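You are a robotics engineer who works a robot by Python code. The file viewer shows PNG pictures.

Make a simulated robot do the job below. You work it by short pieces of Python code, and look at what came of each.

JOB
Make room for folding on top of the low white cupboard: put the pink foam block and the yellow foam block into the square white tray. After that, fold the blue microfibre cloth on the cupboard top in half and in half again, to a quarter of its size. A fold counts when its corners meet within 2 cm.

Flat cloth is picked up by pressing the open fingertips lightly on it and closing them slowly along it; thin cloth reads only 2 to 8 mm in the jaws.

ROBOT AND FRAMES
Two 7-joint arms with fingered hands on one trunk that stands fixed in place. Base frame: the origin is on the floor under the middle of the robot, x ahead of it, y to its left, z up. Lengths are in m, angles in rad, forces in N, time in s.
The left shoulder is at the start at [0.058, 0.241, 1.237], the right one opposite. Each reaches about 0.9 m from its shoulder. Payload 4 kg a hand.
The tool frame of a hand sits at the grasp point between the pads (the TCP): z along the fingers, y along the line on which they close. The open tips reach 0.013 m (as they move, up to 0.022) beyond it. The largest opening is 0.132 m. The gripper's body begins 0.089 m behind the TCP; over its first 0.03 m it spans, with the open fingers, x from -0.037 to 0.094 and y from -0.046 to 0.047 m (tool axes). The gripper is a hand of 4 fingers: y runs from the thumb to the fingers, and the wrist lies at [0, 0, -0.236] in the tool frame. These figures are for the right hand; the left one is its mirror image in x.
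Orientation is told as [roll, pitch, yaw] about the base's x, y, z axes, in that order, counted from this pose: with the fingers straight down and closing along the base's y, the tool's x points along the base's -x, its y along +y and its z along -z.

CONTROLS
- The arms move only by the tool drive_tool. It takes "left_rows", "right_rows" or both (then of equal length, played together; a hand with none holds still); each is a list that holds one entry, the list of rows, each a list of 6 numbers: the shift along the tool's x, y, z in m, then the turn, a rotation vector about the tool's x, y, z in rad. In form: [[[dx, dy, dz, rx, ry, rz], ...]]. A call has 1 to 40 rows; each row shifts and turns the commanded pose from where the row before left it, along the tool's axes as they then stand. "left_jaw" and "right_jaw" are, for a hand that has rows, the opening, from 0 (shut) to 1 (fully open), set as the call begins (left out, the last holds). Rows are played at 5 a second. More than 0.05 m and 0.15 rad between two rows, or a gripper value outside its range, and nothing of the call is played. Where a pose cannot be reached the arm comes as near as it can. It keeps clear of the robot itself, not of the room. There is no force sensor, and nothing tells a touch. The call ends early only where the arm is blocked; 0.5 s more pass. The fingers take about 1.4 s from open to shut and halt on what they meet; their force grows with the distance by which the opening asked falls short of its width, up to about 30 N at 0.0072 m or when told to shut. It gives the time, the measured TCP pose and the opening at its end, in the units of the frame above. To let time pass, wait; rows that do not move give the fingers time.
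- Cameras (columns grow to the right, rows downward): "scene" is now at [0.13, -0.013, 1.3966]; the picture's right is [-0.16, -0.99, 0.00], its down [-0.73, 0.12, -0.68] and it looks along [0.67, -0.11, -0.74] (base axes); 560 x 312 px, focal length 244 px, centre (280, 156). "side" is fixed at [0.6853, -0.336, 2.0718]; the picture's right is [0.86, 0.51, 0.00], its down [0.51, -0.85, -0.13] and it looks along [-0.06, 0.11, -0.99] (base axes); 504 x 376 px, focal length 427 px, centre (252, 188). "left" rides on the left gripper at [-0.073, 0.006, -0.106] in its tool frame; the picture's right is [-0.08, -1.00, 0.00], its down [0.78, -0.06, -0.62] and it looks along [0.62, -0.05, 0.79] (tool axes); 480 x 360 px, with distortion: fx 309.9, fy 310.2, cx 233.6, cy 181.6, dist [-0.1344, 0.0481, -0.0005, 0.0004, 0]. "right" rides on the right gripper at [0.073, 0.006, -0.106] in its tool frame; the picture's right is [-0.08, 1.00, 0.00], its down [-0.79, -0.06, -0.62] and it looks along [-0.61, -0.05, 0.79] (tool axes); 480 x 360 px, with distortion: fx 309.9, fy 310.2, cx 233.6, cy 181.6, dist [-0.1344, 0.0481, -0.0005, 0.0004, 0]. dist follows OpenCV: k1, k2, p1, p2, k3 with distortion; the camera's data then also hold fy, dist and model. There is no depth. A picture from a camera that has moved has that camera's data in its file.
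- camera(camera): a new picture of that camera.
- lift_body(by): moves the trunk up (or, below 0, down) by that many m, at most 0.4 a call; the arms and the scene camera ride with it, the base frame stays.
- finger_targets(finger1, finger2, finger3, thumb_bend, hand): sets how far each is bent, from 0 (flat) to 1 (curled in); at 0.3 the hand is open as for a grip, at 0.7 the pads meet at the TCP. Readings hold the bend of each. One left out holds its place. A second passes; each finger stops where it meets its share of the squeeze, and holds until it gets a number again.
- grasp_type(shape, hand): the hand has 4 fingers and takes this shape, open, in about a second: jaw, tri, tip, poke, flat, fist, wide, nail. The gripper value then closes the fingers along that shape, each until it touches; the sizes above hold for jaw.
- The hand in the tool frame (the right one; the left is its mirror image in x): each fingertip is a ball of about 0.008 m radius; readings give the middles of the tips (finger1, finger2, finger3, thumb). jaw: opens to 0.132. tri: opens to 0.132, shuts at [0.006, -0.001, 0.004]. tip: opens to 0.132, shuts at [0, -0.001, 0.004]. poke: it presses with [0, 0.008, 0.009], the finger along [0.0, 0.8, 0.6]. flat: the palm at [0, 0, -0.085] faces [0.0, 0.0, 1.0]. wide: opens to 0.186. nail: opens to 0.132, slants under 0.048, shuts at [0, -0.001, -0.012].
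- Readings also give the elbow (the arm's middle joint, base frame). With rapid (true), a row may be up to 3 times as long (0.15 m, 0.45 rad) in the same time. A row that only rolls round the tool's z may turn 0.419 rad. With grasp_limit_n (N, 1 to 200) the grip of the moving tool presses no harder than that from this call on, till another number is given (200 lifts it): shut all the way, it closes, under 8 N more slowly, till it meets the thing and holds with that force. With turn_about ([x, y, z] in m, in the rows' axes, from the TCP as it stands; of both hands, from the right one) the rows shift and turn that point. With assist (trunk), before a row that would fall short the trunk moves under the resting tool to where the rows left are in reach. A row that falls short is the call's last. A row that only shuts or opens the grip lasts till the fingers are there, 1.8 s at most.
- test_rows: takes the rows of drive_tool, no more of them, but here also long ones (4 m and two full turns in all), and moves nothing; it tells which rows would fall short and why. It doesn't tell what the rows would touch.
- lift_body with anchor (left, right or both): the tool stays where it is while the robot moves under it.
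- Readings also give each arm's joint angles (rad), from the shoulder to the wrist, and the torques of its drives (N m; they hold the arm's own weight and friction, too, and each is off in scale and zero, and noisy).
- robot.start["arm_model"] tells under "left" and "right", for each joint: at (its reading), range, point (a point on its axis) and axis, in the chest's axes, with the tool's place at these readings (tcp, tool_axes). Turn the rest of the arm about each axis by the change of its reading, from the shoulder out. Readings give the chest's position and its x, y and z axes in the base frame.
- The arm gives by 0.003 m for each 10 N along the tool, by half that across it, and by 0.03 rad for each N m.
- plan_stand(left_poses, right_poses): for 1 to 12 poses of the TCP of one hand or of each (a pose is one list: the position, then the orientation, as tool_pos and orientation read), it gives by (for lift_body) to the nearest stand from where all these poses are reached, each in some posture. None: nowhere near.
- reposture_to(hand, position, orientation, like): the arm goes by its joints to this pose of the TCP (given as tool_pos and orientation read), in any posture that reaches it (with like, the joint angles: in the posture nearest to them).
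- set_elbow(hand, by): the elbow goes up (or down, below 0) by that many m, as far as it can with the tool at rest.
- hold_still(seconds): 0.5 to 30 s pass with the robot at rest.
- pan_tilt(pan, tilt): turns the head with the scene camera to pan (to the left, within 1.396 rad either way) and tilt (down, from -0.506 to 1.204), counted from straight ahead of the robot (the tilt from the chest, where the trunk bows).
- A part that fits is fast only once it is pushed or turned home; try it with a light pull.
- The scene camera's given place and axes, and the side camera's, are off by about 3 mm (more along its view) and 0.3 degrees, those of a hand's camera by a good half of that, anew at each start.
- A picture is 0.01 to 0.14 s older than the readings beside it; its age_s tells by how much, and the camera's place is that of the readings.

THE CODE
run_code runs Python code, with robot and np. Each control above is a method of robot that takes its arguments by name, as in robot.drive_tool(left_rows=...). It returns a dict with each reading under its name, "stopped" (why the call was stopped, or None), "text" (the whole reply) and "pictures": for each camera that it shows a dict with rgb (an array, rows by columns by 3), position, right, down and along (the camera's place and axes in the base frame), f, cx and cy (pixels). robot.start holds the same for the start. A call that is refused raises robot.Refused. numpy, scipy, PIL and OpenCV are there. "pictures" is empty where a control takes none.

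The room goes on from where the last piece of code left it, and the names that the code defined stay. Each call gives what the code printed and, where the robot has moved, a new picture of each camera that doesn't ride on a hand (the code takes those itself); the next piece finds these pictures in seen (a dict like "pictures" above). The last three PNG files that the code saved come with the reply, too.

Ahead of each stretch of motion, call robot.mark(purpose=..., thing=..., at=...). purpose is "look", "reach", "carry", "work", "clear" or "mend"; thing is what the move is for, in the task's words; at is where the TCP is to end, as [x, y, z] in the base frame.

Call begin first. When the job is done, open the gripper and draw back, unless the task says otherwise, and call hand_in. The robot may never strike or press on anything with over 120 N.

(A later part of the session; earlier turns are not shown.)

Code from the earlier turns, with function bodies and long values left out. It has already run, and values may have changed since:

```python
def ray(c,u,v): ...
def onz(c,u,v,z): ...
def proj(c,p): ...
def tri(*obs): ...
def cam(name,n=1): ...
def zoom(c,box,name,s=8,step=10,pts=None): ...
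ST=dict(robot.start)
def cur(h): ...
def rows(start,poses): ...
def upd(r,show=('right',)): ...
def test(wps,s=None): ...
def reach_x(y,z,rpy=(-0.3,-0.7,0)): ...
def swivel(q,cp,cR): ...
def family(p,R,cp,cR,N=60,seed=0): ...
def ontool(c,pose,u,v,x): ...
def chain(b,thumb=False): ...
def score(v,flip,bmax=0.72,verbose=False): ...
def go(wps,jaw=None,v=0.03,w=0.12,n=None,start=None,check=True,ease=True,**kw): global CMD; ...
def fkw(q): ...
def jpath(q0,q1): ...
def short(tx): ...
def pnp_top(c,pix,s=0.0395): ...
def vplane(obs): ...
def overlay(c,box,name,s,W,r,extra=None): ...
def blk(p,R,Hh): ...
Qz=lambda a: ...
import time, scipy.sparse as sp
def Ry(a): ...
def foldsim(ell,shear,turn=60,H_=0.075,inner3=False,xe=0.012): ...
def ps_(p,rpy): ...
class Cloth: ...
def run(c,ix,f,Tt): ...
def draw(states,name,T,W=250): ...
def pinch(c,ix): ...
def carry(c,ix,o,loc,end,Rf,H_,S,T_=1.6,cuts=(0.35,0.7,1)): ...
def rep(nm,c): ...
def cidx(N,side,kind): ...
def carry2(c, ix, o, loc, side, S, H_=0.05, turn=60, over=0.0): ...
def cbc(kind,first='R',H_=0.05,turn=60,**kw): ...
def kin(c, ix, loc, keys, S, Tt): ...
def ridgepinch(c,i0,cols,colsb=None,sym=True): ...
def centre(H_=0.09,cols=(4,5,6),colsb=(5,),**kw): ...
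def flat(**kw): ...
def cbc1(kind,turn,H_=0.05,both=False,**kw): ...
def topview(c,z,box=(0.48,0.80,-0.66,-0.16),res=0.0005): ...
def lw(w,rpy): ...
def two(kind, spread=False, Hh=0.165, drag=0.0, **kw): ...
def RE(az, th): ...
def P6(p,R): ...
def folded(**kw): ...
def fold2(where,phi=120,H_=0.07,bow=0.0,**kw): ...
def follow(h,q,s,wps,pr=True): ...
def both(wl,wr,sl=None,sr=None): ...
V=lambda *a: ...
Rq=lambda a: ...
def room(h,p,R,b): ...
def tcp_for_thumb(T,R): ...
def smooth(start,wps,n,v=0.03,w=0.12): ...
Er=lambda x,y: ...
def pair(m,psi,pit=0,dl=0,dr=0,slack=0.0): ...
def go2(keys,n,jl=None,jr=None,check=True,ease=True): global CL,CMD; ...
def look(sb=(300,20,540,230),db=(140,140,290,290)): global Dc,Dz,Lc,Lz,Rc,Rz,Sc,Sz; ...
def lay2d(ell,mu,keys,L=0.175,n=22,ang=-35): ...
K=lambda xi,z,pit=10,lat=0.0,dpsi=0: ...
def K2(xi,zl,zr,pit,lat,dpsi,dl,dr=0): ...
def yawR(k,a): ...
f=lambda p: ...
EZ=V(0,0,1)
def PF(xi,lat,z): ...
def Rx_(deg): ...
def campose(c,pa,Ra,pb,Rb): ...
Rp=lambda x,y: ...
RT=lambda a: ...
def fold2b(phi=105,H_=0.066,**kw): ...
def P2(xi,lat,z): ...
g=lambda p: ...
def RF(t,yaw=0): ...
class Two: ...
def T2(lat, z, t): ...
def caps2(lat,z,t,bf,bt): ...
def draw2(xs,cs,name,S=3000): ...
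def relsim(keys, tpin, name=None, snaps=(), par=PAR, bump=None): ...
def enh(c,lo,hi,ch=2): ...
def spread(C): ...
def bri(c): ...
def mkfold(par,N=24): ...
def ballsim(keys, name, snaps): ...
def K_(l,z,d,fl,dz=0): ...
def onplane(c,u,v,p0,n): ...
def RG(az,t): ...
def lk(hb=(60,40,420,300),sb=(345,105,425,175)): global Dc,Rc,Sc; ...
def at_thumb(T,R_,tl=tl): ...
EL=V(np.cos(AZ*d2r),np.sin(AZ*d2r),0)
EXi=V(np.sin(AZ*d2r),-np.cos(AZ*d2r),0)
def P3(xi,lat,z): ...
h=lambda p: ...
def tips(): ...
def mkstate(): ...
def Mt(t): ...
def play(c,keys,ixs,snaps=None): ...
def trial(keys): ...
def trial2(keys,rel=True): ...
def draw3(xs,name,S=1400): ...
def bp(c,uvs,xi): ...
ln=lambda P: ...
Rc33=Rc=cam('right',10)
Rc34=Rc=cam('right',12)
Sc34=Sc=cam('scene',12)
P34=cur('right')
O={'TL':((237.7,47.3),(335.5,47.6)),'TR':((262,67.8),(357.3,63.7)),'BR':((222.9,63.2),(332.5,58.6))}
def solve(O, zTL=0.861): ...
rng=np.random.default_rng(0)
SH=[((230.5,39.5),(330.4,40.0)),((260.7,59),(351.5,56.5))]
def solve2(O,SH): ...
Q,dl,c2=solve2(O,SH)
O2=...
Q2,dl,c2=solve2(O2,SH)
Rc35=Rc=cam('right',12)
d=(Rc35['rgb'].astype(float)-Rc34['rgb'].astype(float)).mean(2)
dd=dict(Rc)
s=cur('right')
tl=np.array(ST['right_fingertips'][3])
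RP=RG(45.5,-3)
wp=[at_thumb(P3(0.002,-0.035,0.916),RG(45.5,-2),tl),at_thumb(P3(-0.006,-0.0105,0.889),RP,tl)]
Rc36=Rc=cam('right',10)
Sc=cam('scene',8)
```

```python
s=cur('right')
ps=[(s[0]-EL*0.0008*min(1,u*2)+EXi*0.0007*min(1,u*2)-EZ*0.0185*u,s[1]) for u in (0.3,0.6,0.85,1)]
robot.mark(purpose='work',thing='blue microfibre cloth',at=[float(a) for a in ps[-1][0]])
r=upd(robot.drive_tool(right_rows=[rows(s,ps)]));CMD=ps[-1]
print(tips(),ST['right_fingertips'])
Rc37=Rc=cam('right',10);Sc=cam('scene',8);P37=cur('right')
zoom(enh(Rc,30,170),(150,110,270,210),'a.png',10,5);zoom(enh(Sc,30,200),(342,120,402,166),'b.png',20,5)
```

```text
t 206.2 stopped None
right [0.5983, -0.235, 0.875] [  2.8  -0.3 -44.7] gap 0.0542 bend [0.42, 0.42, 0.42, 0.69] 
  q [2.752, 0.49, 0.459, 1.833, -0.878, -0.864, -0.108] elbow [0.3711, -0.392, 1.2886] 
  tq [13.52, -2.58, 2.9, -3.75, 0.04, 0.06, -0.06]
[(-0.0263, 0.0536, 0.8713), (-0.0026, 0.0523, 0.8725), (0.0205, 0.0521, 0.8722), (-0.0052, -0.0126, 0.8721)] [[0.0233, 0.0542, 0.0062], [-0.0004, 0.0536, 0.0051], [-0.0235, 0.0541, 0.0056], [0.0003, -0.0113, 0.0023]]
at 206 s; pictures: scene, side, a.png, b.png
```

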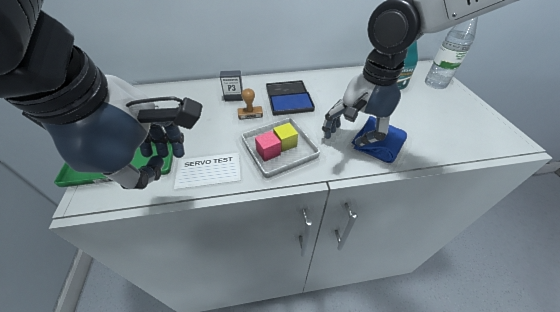

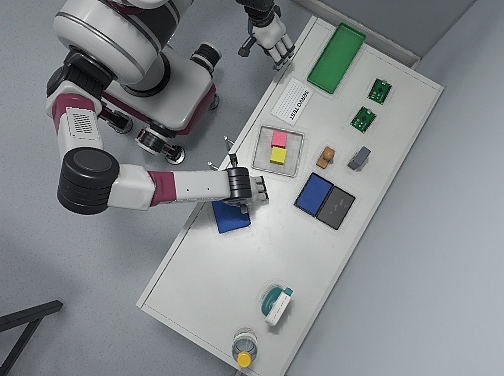

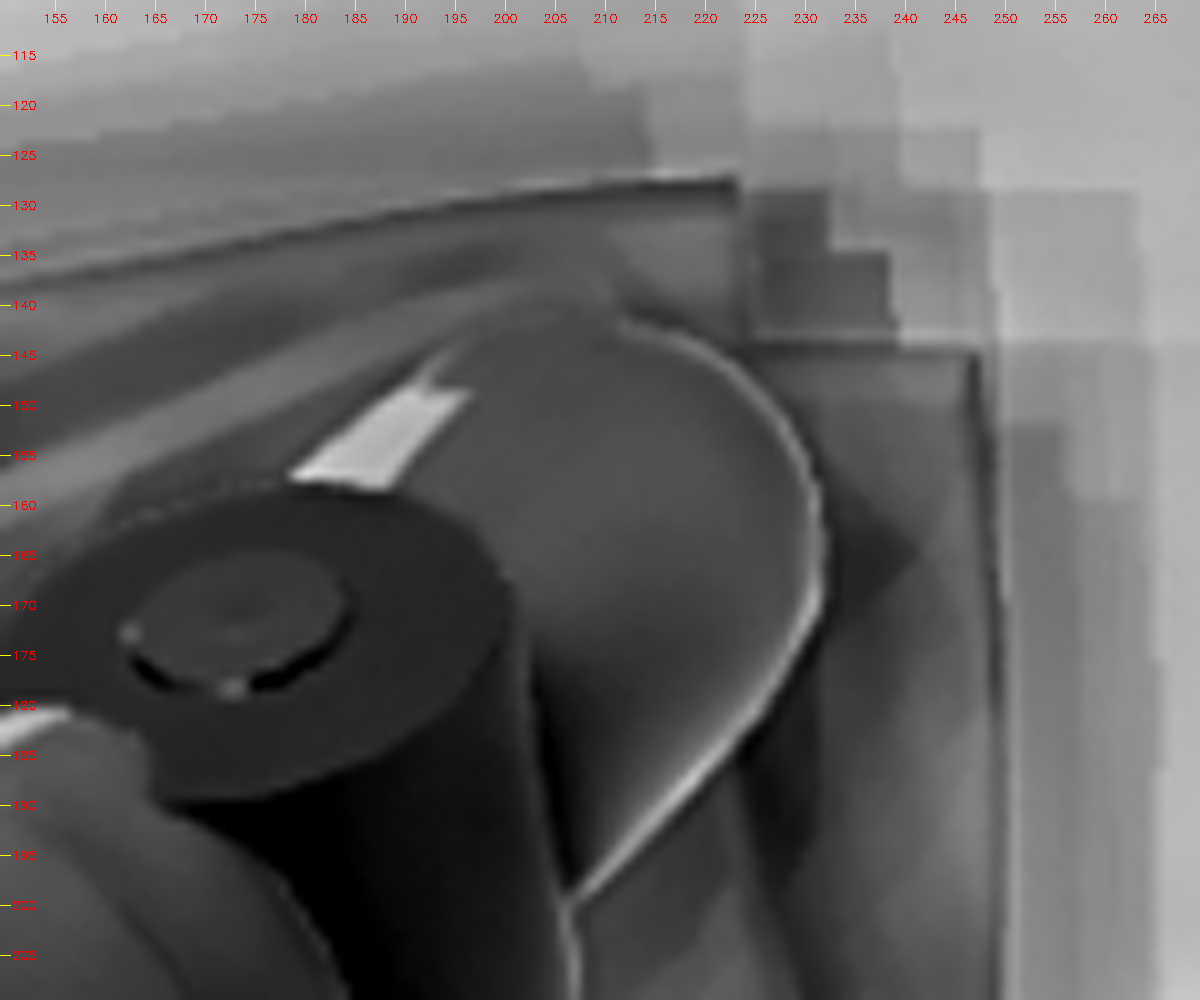

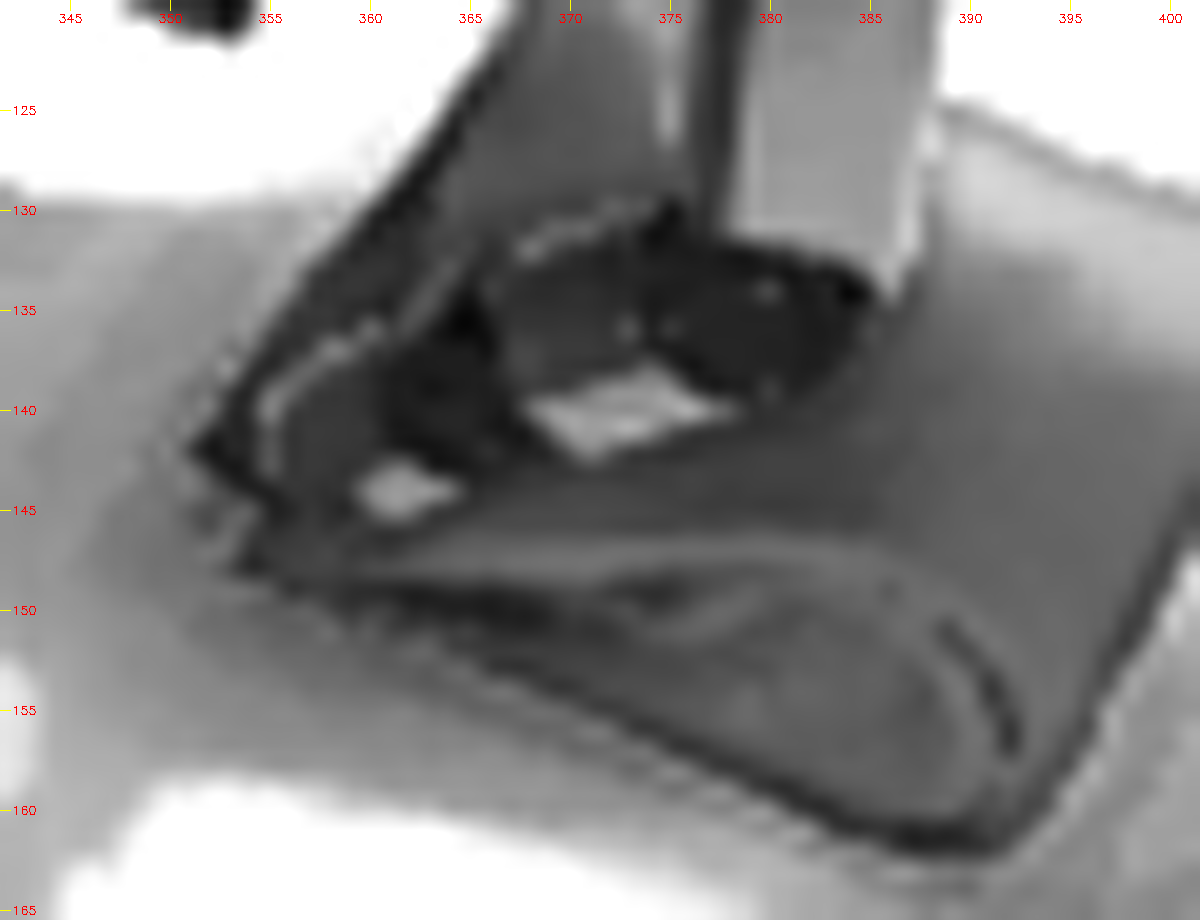

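```python
s=cur('right')
ps=[(s[0]-EZ*0.0032,s[1]),(s[0]-EZ*0.0032,s[1])]
robot.mark(purpose='work',thing='blue microfibre cloth',at=[float(a) for a in ps[-1][0]])
r=upd(robot.drive_tool(right_rows=[rows(s,ps)]))
print(tips(),ST['right_fingertips'])
Rc38=cam('right',4)
s=cur('right');E11=(s[0]+EZ*0.028+EXi*0.004,s[1])
robot.mark(purpose='clear',thing='blue microfibre cloth',at=[float(a) for a in E11[0]])
ps=[(s[0]+EZ*d+EXi*e,s[1]) for d,e in ((0.004,0),(0.011,0),(0.02,0.001),(0.028,0.004))]
r=upd(robot.drive_tool(right_rows=[rows(s,ps)]))
print(tips())
time.sleep(1.0)
Rc39=Rc=cam('right',12);Sc39=Sc=cam('scene',12);P39=cur('right')
zoom(enh(Rc38,30,170),(150,110,270,210),'c.png',8,5);zoom(enh(Rc,30,170),(175,85,265,160),'a.png',13,5);zoom(enh(Sc,30,200),(342,120,402,166),'b.png',20,5)
```

```text
t 206.7 stopped None
right [0.5986, -0.2348, 0.8736] [  2.8  -0.3 -44.7] gap 0.0538 bend [0.42, 0.42, 0.42, 0.69] 
  q [2.749, 0.487, 0.457, 1.833, -0.88, -0.859, -0.106] elbow [0.3706, -0.3918, 1.2881] 
  tq [12.15, -2.68, 2.53, -3.48, 0.07, 0.31, -0.03]
[(-0.0262, 0.054, 0.8699), (-0.0025, 0.0526, 0.8711), (0.0206, 0.0525, 0.8708), (-0.0051, -0.0123, 0.8707)] [[0.0233, 0.0542, 0.0062], [-0.0004, 0.0536, 0.0051], [-0.0235, 0.0541, 0.0056], [0.0003, -0.0113, 0.0023]]
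t 208.1 stopped None
right [0.6018, -0.2364, 0.8994] [  3.   -0.3 -44.7] gap 0.0544 bend [0.42, 0.42, 0.42, 0.69] 
  q [2.793, 0.499, 0.473, 1.813, -0.843, -0.922, -0.138] elbow [0.3618, -0.3918, 1.2983] 
  tq [13.95, -1.99, 3.45, -4.5, 0.08, 0.08, -0.13]
[(-0.0227, 0.055, 0.8959), (0.001, 0.0536, 0.8971), (0.0241, 0.0535, 0.8968), (-0.0017, -0.0113, 0.8965)]
at 208 s; pictures: scene, side, c.png, a.png, b.png
```

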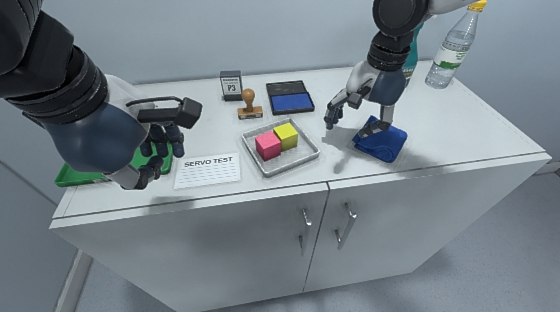

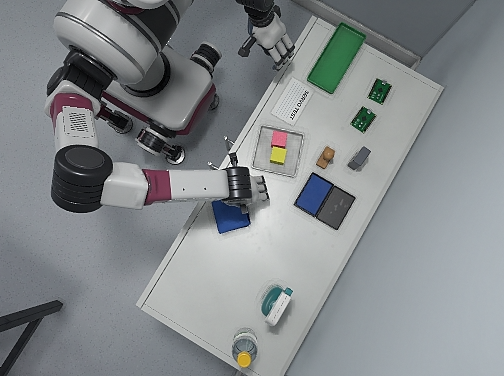

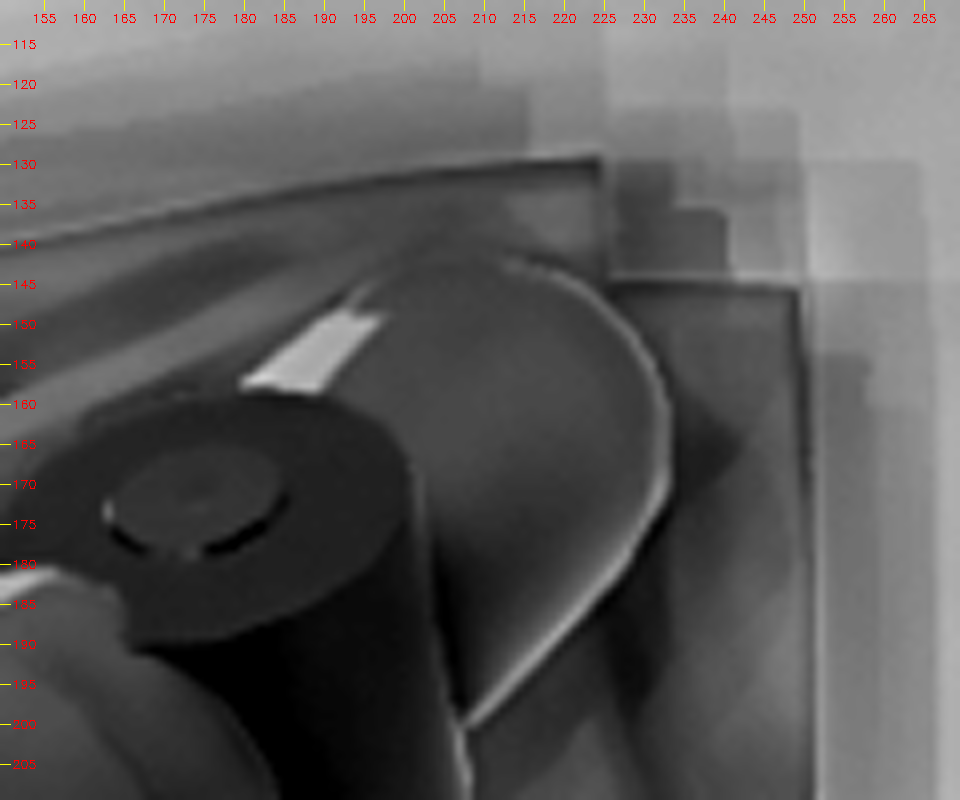

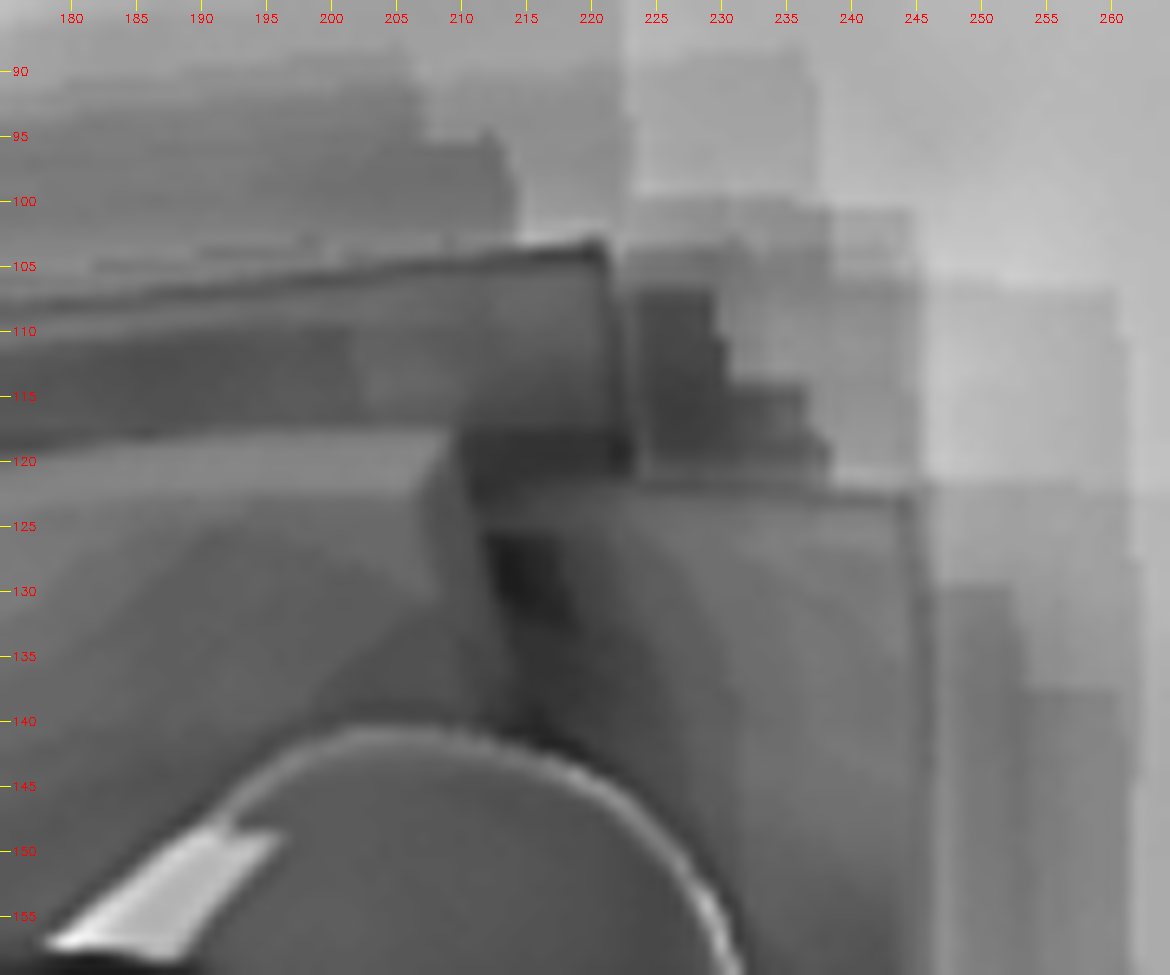

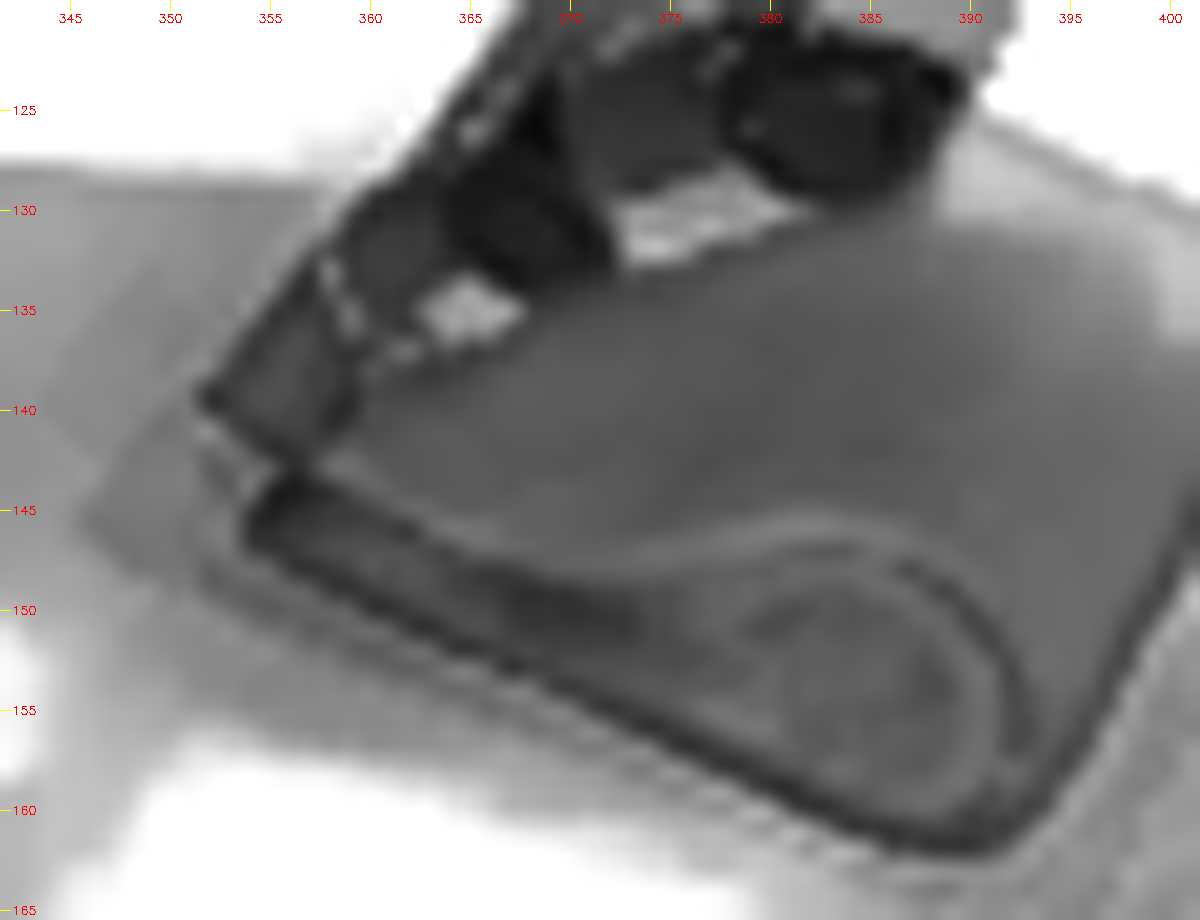

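```python
s=cur('right')
wp=[(s[0]+EZ*0.02-EL*0.012+EXi*0.003,RG(45.5,-2)),(P34[0].copy(),P34[1])]
robot.mark(purpose='clear',thing='blue microfibre cloth',at=[float(a) for a in wp[-1][0]])
r=go(wp,n=7,start=s)
time.sleep(1.0)
Rc40=Rc=cam('right',14);Sc40=Sc=cam('scene',12);P40=cur('right')
zoom(enh(Rc,35,170),(308,29,378,84),'a.png',18,5);zoom(enh(Rc,90,255),(315,32,372,81),'b.png',20,5);zoom(enh(Rc39,90,255),(195,85,265,145),'c.png',16,5)
```

```text
t 209.8 stopped None
right [0.5685, -0.293, 0.9323] [  0.4   0.2 -44.4] gap 0.0546 bend [0.42, 0.42, 0.42, 0.69] 
  q [2.922, 0.627, 0.408, 1.871, -0.866, -1.054, -0.215] elbow [0.3159, -0.4328, 1.31] 
  tq [12.09, -4.59, 3.71, -4.49, 0.01, -0.04, -0.07]
rows (7, np.float64(0.015), np.float64(0.01)) err [-0.0008 -0.0004  0.0012] [ 0.2 -0.3  0.1] ["right joints allow a turn about the tool's z of: [3.316, -2.967]"]
at 210 s; pictures: scene, side, a.png, b.png, c.png
```

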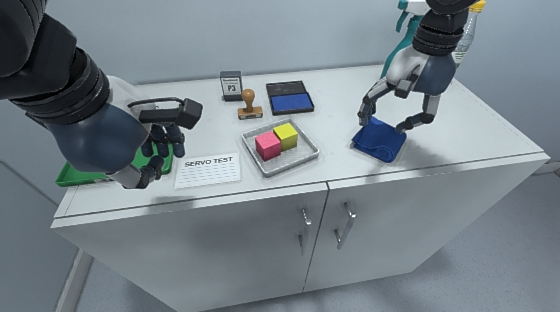

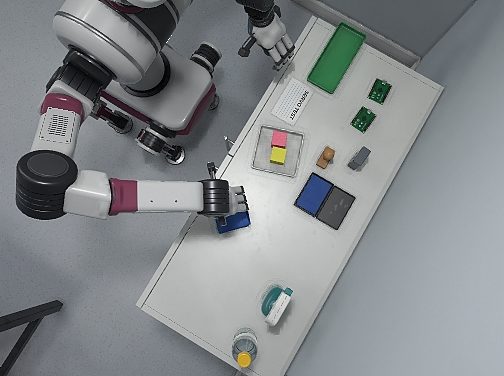

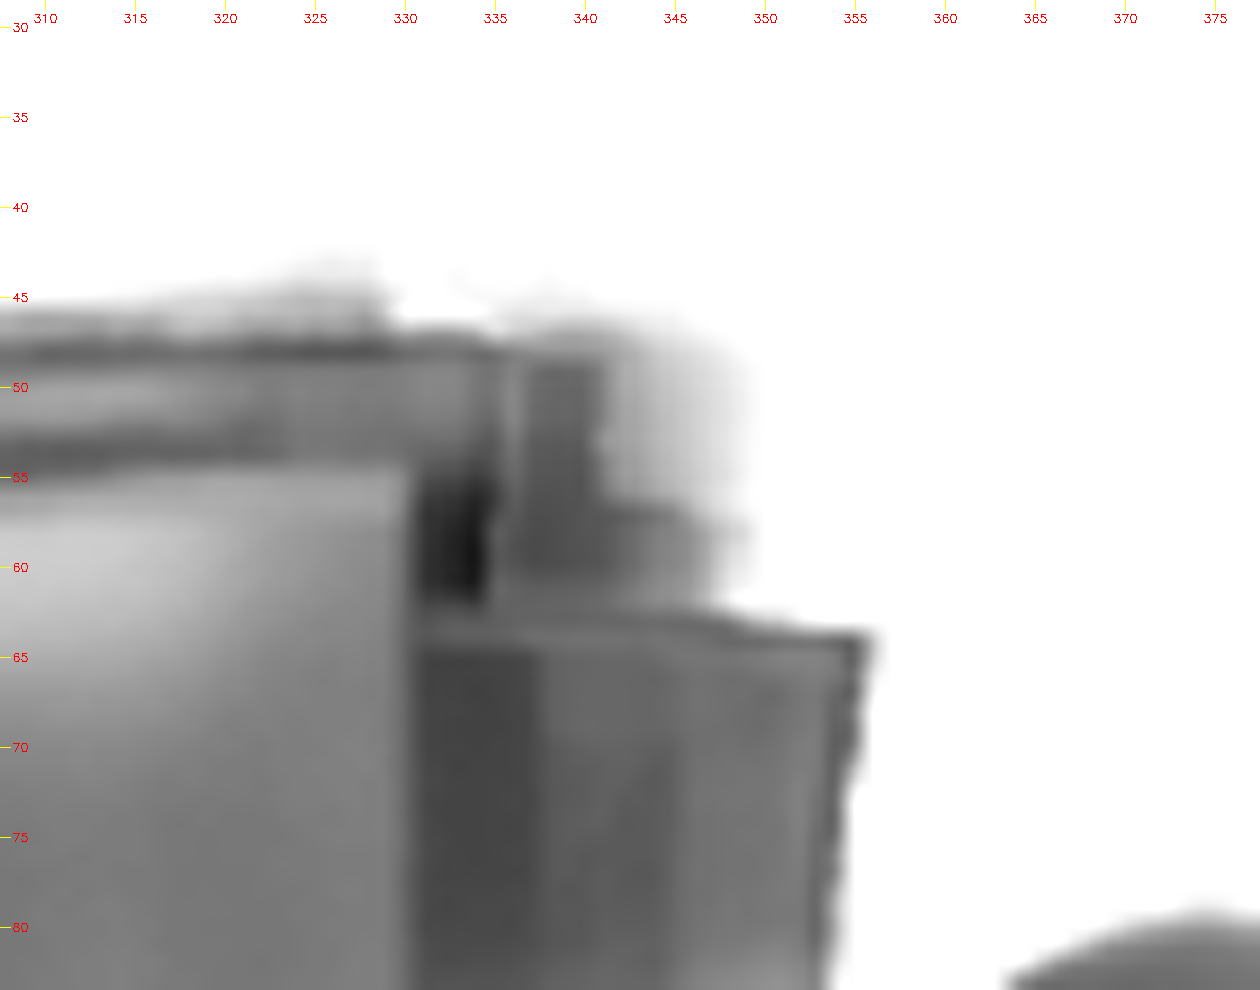

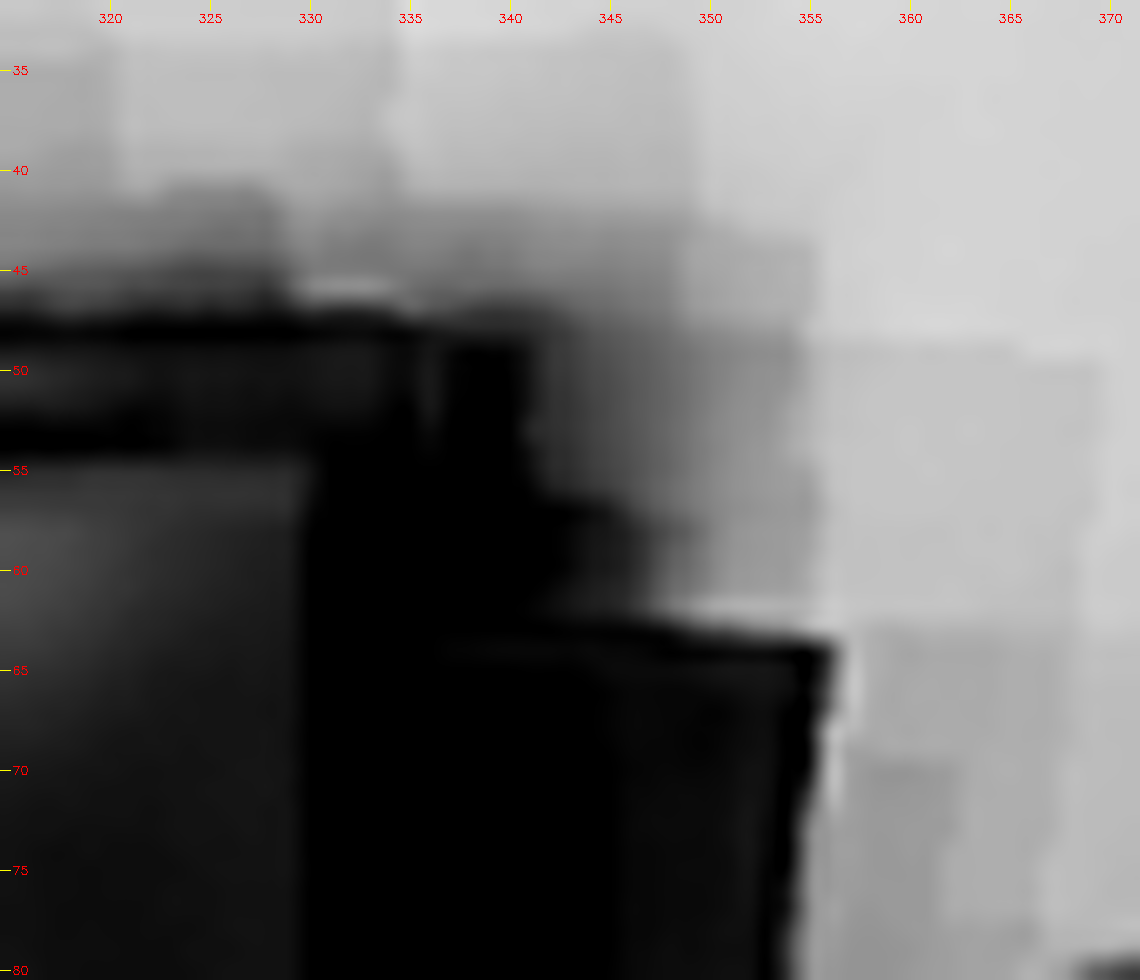

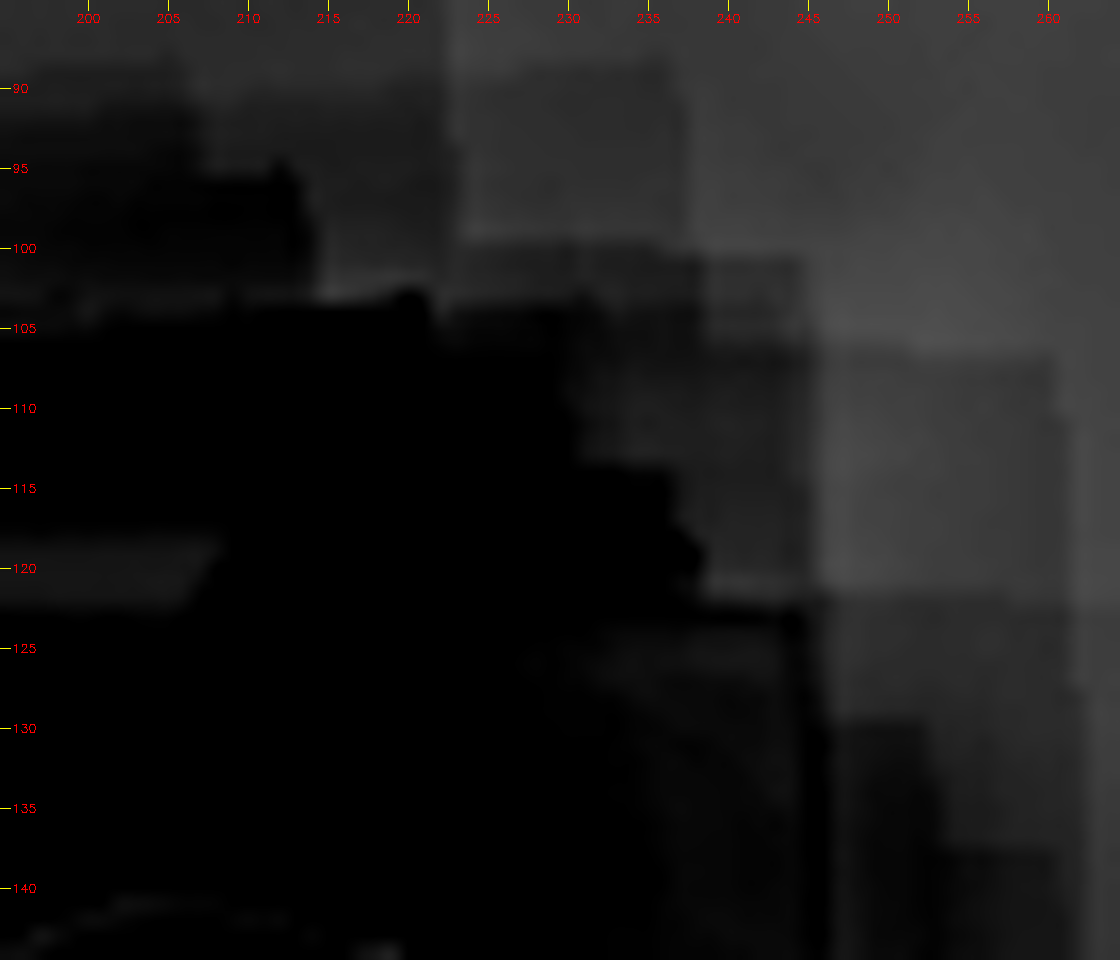

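```python
def solve3(c1,cB,O,SH):
    c2=dict(cB);dl=[]
    for a,b in SH:
        Pt=onz(c1,*a,0.855);o,d=ray(cB,*b);w=Pt-o;dl.append(w-d*(w@d))
    c2['position']=np.array(cB['position'])+np.mean(dl,0)
    return {k:tri((c1,)+a,(c2,)+b) for k,(a,b) in O.items()},np.round(dl,4)
SH=[((213,95.3),(328.3,40.7)),((260.3,106.8),(369.7,49.5)),((252.5,129.5),(362.5,69.5))]
O={'TL':((221.2,104.5),(334,48.6)),'TR':((244,124.3),(356,64.8)),'BR':((208.2,120),(330.2,55.8))}
Q,dl=solve3(Rc39,Rc40,O,SH);print(dl,{k:(h(v[0]),v[1]) for k,v in Q.items()})
C={k:v[0] for k,v in Q.items()};C['BL']=C['TL']+EXi*0.0037-EL*0.0003;C['BL'][2]=0.8565;spread(C)
D=[]
for i in range(300):
    nz=lambda v:tuple(tuple(np.array(a)+rng.normal(0,0.5,2)) for a in v)
    Qs,_=solve3(Rc39,Rc40,{k:nz(v) for k,v in O.items()},[nz(v) for v in SH])
    bl=Qs['TL'][0]+EXi*0.0037;bl[2]=0.8565;bl+=np.r_[rng.normal(0,0.001,2),rng.normal(0,0.0005)]
    D.append([np.linalg.norm(Qs['TR'][0]-Qs['BR'][0]),np.linalg.norm(bl-Qs['BR'][0]),np.linalg.norm(bl-Qs['TR'][0])])
D=np.array(D)*1000;print(D.mean(0),D.std(0),(D>20).mean(0))
zoom(bri(Rc40),(140,10,400,230),'a.png',5,20)
```

```text
[[-0.0007 -0.0005 -0.0003]
 [ 0.0005 -0.0034 -0.0001]
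 [-0.     -0.0058 -0.0003]] {'TL': ((-0.0041, -0.0047, 0.8498), [0.0003, 0.0003]), 'TR': ((0.0034, 0.006, 0.8606), [0.0, 0.0]), 'BR': ((-0.0049, -0.0115, 0.8675), [0.0, 0.0])}
TL TR 3D 17.0 2D 13.1
TL BR 3D 19.0 2D 6.9
TL BL 3D 7.7 2D 3.7
TR BR 3D 20.6 2D 19.4
TR BL 3D 12.3 2D 11.6
BR BL 3D 13.6 2D 8.0
[20.72283063 13.88184045 12.09382901] [0.79283698 1.15121063 1.06785376] [0.81 0.   0.  ]
at 210 s; pictures: a.png
```

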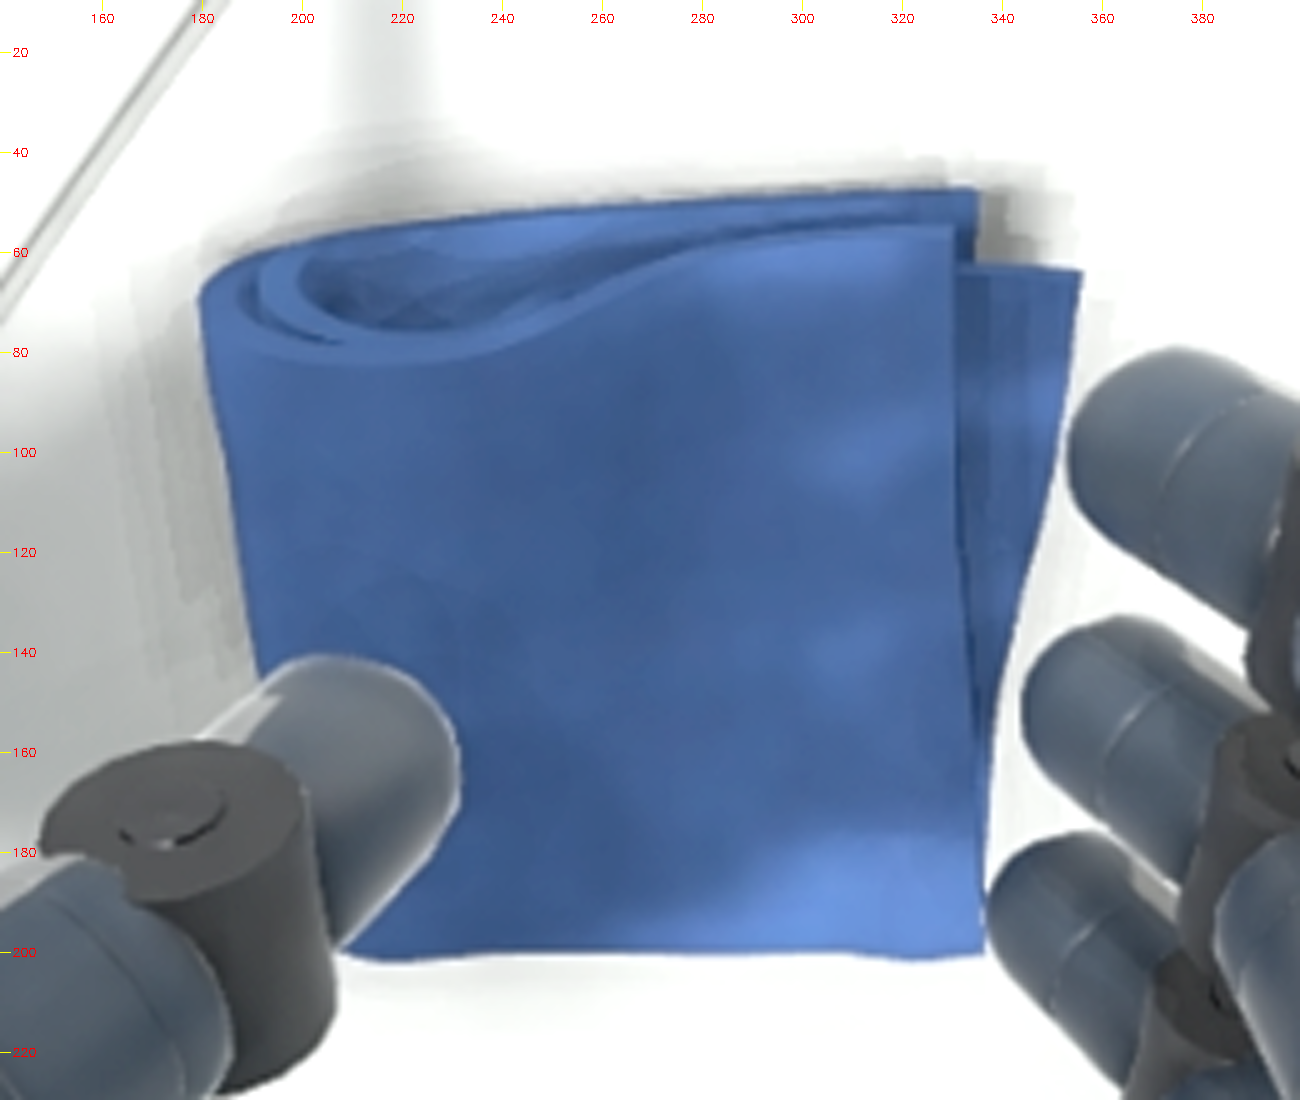

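```python
Q,dl=solve3(Rc39,Rc40,O,SH[:1]);print(dl,{k:(h(v[0]),v[1]) for k,v in Q.items()})
c2=dict(Rc40);c2['position']=np.array(Rc40['position'])+dl[0]
for a in ((206,88.5),(236.5,88.5),(244.7,100.5),(260.3,106.8),(236.6,113.7),(229.7,107),(252.5,129.5),(260.5,137.5)): print(a,proj(c2,onz(Rc39,*a,0.855)).round(1))
C={k:v[0] for k,v in Q.items()};C['BL']=C['TL']+EXi*0.0037-EL*0.0003;C['BL'][2]=0.8565;spread(C)
zoom(enh(Rc40,120,255),(305,20,385,85),'b.png',15,5);zoom(enh(Rc39,40,170),(195,78,270,145),'c.png',15,5)
```

```text
[[-0.0007 -0.0005 -0.0003]] {'TL': ((-0.0076, -0.0047, 0.8563), [0.0003, 0.0003]), 'TR': ((-0.0005, 0.0055, 0.8669), [0.0006, 0.0006]), 'BR': ((-0.0083, -0.0112, 0.8731), [0.0006, 0.0006])}
(206, 88.5) [323.4  33.7]
(236.5, 88.5) [349.8  35.5]
(244.7, 100.5) [354.8  47.5]
(260.3, 106.8) [367.1  54.5]
(236.6, 113.7) [345.4  60. ]
(229.7, 107) [340.6  53.1]
(252.5, 129.5) [356.3  76.5]
(260.5, 137.5) [361.7  84.9]
TL TR 3D 16.4 2D 12.5
TL BR 3D 18.0 2D 6.6
TL BL 3D 3.7 2D 3.7
TR BR 3D 19.5 2D 18.5
TR BL 3D 15.2 2D 11.1
BR BL 3D 18.3 2D 7.7
at 210 s; pictures: b.png, c.png
```

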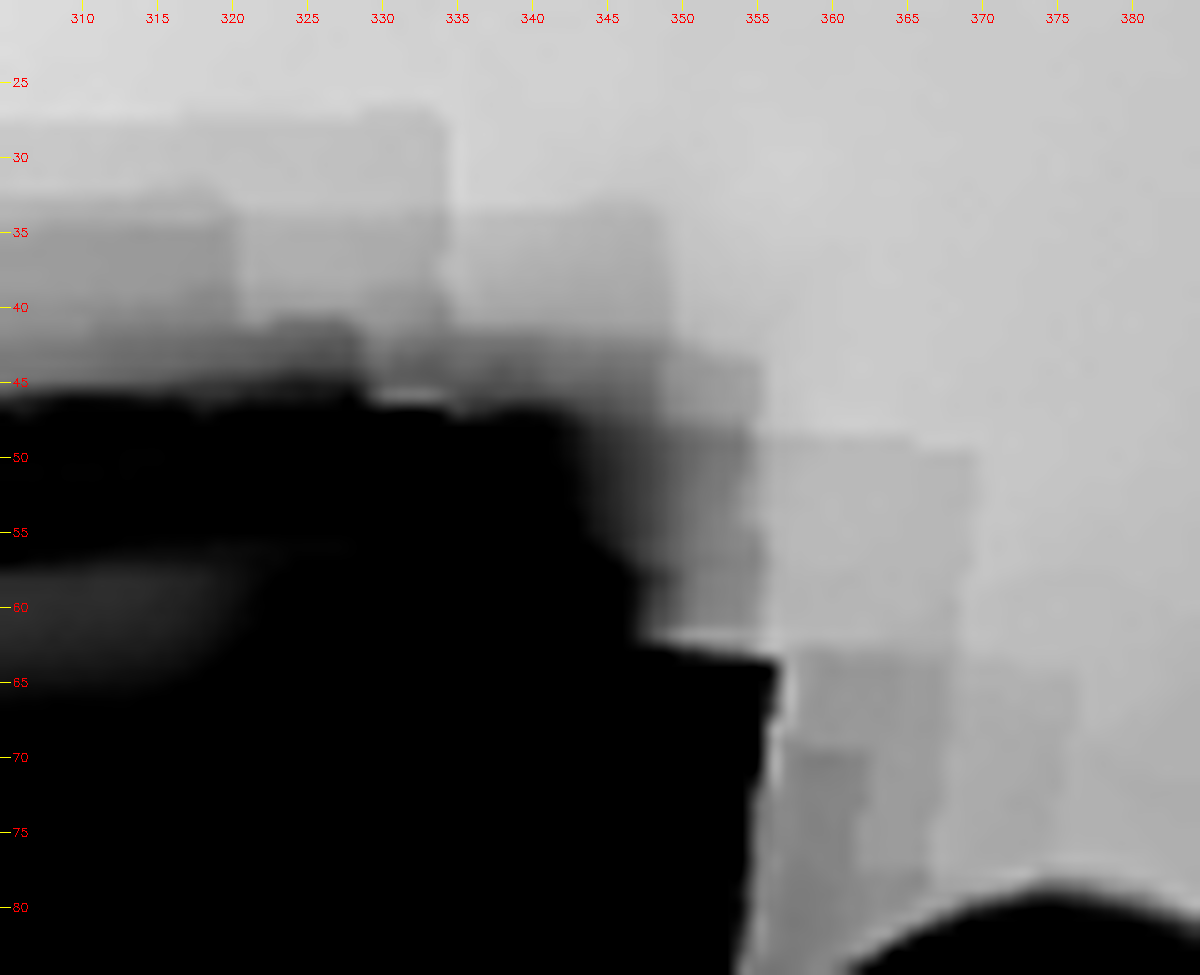

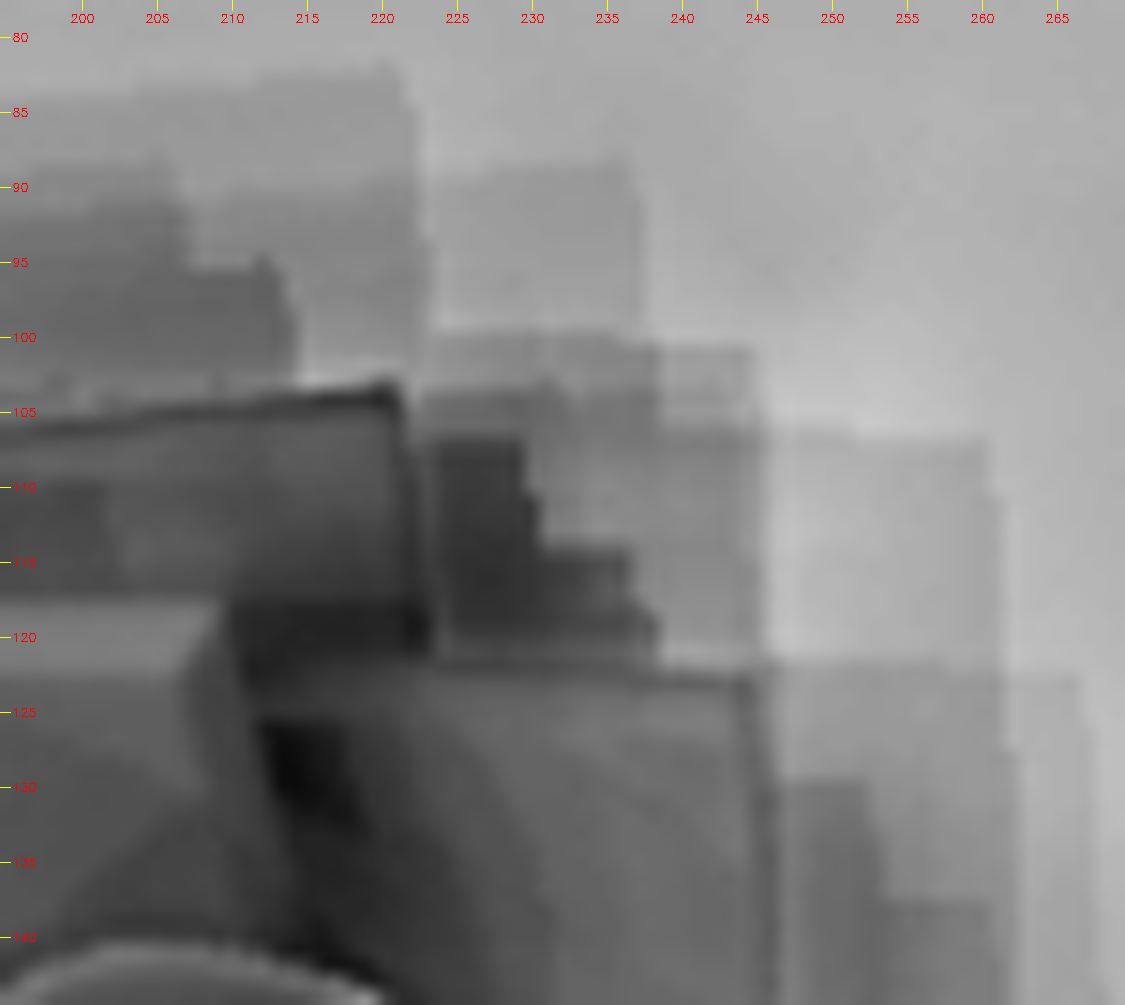

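```python
def vedge(c,u0,u1,v0,v1,sg):
    g_=c['rgb'].astype(float)[...,0]*0.5+c['rgb'].astype(float)[...,1]*0.5
    pr=g_[v0:v1+1,u0:u1+1].mean(1);d=np.diff(pr)*sg;i=d.argmax();a,b=max(0,i-1),min(len(d),i+2);w=np.maximum(d[a:b],0)
    return v0+0.5+(np.arange(a,b)*w).sum()/w.sum(),pr.round(0)
for nm,c_,bx in (('33',Rc33,{'TL':(233,236,42,51,-1),'BR':(219,223,58,64,1),'TR':(257,261,62,70,-1)}),
                 ('36',Rc36,{'TL':(216,219,111,120,-1),'BR':(204,207,131,139,1),'TR':(240,243,131,140,-1)}),
                 ('39',Rc39,{'TL':(216,219,99,108,-1),'BR':(204,207,114,121,1),'TR':(240,243,118,127,-1)}),
                 ('34',Rc34,{'TL':(331,334,43,50,-1),'BR':(328,331,54,61,1),'TR':(353,355,58,66,-1)}),
                 ('40',Rc40,{'TL':(330,333,44,51,-1),'BR':(325,328,51,58,1),'TR':(352,354,59,67,-1)})):
    for k_,b_ in bx.items():
        v_,pr=vedge(c_,*b_);print(nm,k_,round(v_,2),pr)
```

```text
33 TL 46.74 [130. 130. 129. 131. 130.  67.  46.  48.  47.  46.]
33 BR 61.24 [39. 37. 36. 41. 55. 55. 51.]
33 TR 66.51 [133. 132. 131. 131. 123.  64.  55.  56.  59.]
36 TL 115.69 [112. 114. 116. 118. 110.  59.  35.  40.  45.  42.]
36 BR 135.75 [37. 37. 39. 40. 34. 41. 44. 44. 44.]
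36 TR 135.45 [110. 110. 110. 109.  95.  52.  42.  42.  43.  42.]
39 TL 103.34 [113. 114. 117. 118.  98.  42.  35.  39.  38.  37.]
39 BR 117.77 [39. 38. 36. 36. 45. 48. 48. 48.]
39 TR 122.18 [114. 115. 116. 114.  86.  51.  45.  46.  48.  45.]
34 TL 45.96 [180. 176. 174. 116.  60.  56.  55.  54.]
34 BR 57.43 [41. 38. 35. 36. 57. 56. 53. 49.]
34 TR 62.54 [188. 189. 190. 192. 176.  72.  50.  48.  43.]
40 TL 46.86 [173. 168. 166.  97.  52.  50.  48.  47.]
40 BR 54.67 [46. 45. 43. 44. 55. 59. 56. 51.]
40 TR 63.23 [192. 193. 194. 196. 145.  62.  50.  46.  43.]
at 210 s; pictures: none, as the robot has not moved
```

```python
from scipy.optimize import least_squares
OB={'33':(Rc33,{'TL':(238.2,46.6),'BR':(225,61.25),'TR':(263.4,66.6)}),
    '36':(Rc36,{'TL':(221.2,115.45),'BR':(209.7,135.9),'TR':(245,135.6)}),
    '34':(Rc34,{'TL':(335,46.2),'BR':(333,57.45),'TR':(357.5,62.6)}),
    '39':(Rc39,{'TL':(221.3,103.1),'BR':(209.7,117.75),'TR':(245,122.35)}),
    '40':(Rc40,{'TL':(333.3,47.0),'BR':(330,54.65),'TR':(356.3,63.35)})}
def fit(names,zTL=0.859,wu=0.5,noise=0):
    Pt=onz(OB[names[0]][0],*OB[names[0]][1]['TL'],zTL);out={}
    cs=[]
    for n_ in names:
        c_,ob_=OB[n_];c_=dict(c_);o,d=ray(c_,*(np.array(ob_['TL'])+rng.normal(0,1,2)*noise*np.array([2,1])));w=Pt-o;c_['position']=o+(w-d*(w@d));cs.append(c_)
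    for k_ in ('BR','TR'):
        ob=[np.array(OB[n_][1][k_])+rng.normal(0,1,2)*noise*np.array([2,1]) for n_ in names]
        f_=lambda x:np.concatenate([(proj(c_,x)-o_)*[wu,1] for c_,o_ in zip(cs,ob)])
        s_=least_squares(f_,Pt+[0,0,0.01]);out[k_]=(np.array([(s_.x-Pt)@EXi,(s_.x-Pt)@EL,(s_.x-Pt)[2]])*1000,s_.fun)
    return out
for names,wu in ((('33','36'),0.02),(('33','34'),1),(('33','36','34'),0.5),(('39','40'),0.02),(('39','40'),0.5),(('39','40'),3)):
    o_=fit(names,wu=wu);print(names,wu,{k:(v[0].round(1).tolist(),np.abs(v[1]).max().round(2)) for k,v in o_.items()},'TR-BR',np.linalg.norm(o_['TR'][0]-o_['BR'][0]).round(1))
```

```text
('33', '36') 0.02 {'BR': ([1.2, -5.7, 16.9], np.float64(0.0)), 'TR': ([6.9, 10.3, 10.5], np.float64(0.0))} TR-BR 18.2
('33', '34') 1 {'BR': ([1.1, -5.7, 17.2], np.float64(0.05)), 'TR': ([7.0, 10.2, 10.2], np.float64(0.05))} TR-BR 18.3
('33', '36', '34') 0.5 {'BR': ([1.1, -5.7, 17.0], np.float64(0.06)), 'TR': ([7.0, 10.2, 10.4], np.float64(0.14))} TR-BR 18.2
('39', '40') 0.02 {'BR': ([-0.4, -5.9, 15.8], np.float64(0.01)), 'TR': ([7.0, 10.5, 10.4], np.float64(0.0))} TR-BR 18.8
('39', '40') 0.5 {'BR': ([-0.3, -5.9, 15.4], np.float64(0.12)), 'TR': ([7.0, 10.6, 10.3], np.float64(0.02))} TR-BR 18.7
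('39', '40') 3 {'BR': ([-0.0, -5.8, 14.8], np.float64(0.25)), 'TR': ([7.1, 10.6, 10.2], np.float64(0.05))} TR-BR 18.4
at 210 s; pictures: none, as the robot has not moved
```

```python
print('TL',h(onz(Rc33,237.7,47.3,0.861)),h(onz(Rc39,221.2,104.5,0.861)),h(onz(Rc40,334,48.6,0.861)))
for nm,c_,uvs,z in (('B33',Rc33,((224.5,85),(226.5,105),(229,120),(235,135),(242,160)),0.877),('T33',Rc33,((262.3,85),(261,120),(260,140),(259,165)),0.871),
                    ('B40',Rc40,((330,80),(330,100),(331,115),(333,135)),0.877),('T40',Rc40,((353.7,80),(351,100),(346.5,115),(342,135)),0.871)):
    print(nm,[h(onz(c_,*uv,z)) for uv in uvs])
print(ST['right_fingertips'],[np.round(chain(b,False)[-1],4).tolist() for b in (0.64,0.65,0.66,0.67)])
```

```text
TL (-0.0103, -0.0033, 0.861) (-0.0093, -0.0044, 0.861) (-0.009, -0.0053, 0.861)
B33 [(0.0008, -0.0101, 0.877), (0.0099, -0.0103, 0.877), (0.0172, -0.01, 0.877), (0.0252, -0.0081, 0.877), (0.0394, -0.006, 0.877)]
T33 [(0.0046, 0.0061, 0.871), (0.0217, 0.0047, 0.871), (0.0325, 0.0036, 0.871), (0.0475, 0.0023, 0.871)]
B40 [(0.0032, -0.011, 0.877), (0.0148, -0.0102, 0.877), (0.0242, -0.009, 0.877), (0.0376, -0.0067, 0.877)]
T40 [(0.0065, 0.0043, 0.871), (0.0185, 0.004, 0.871), (0.028, 0.0023, 0.871), (0.0417, 0.001, 0.871)]
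[[0.0233, 0.0542, 0.0062], [-0.0004, 0.0536, 0.0051], [-0.0235, 0.0541, 0.0056], [0.0003, -0.0113, 0.0023]] [[0.0179, 0.005], [0.0162, 0.005], [0.0146, 0.005], [0.0129, 0.005]]
at 210 s; pictures: none, as the robot has not moved
```

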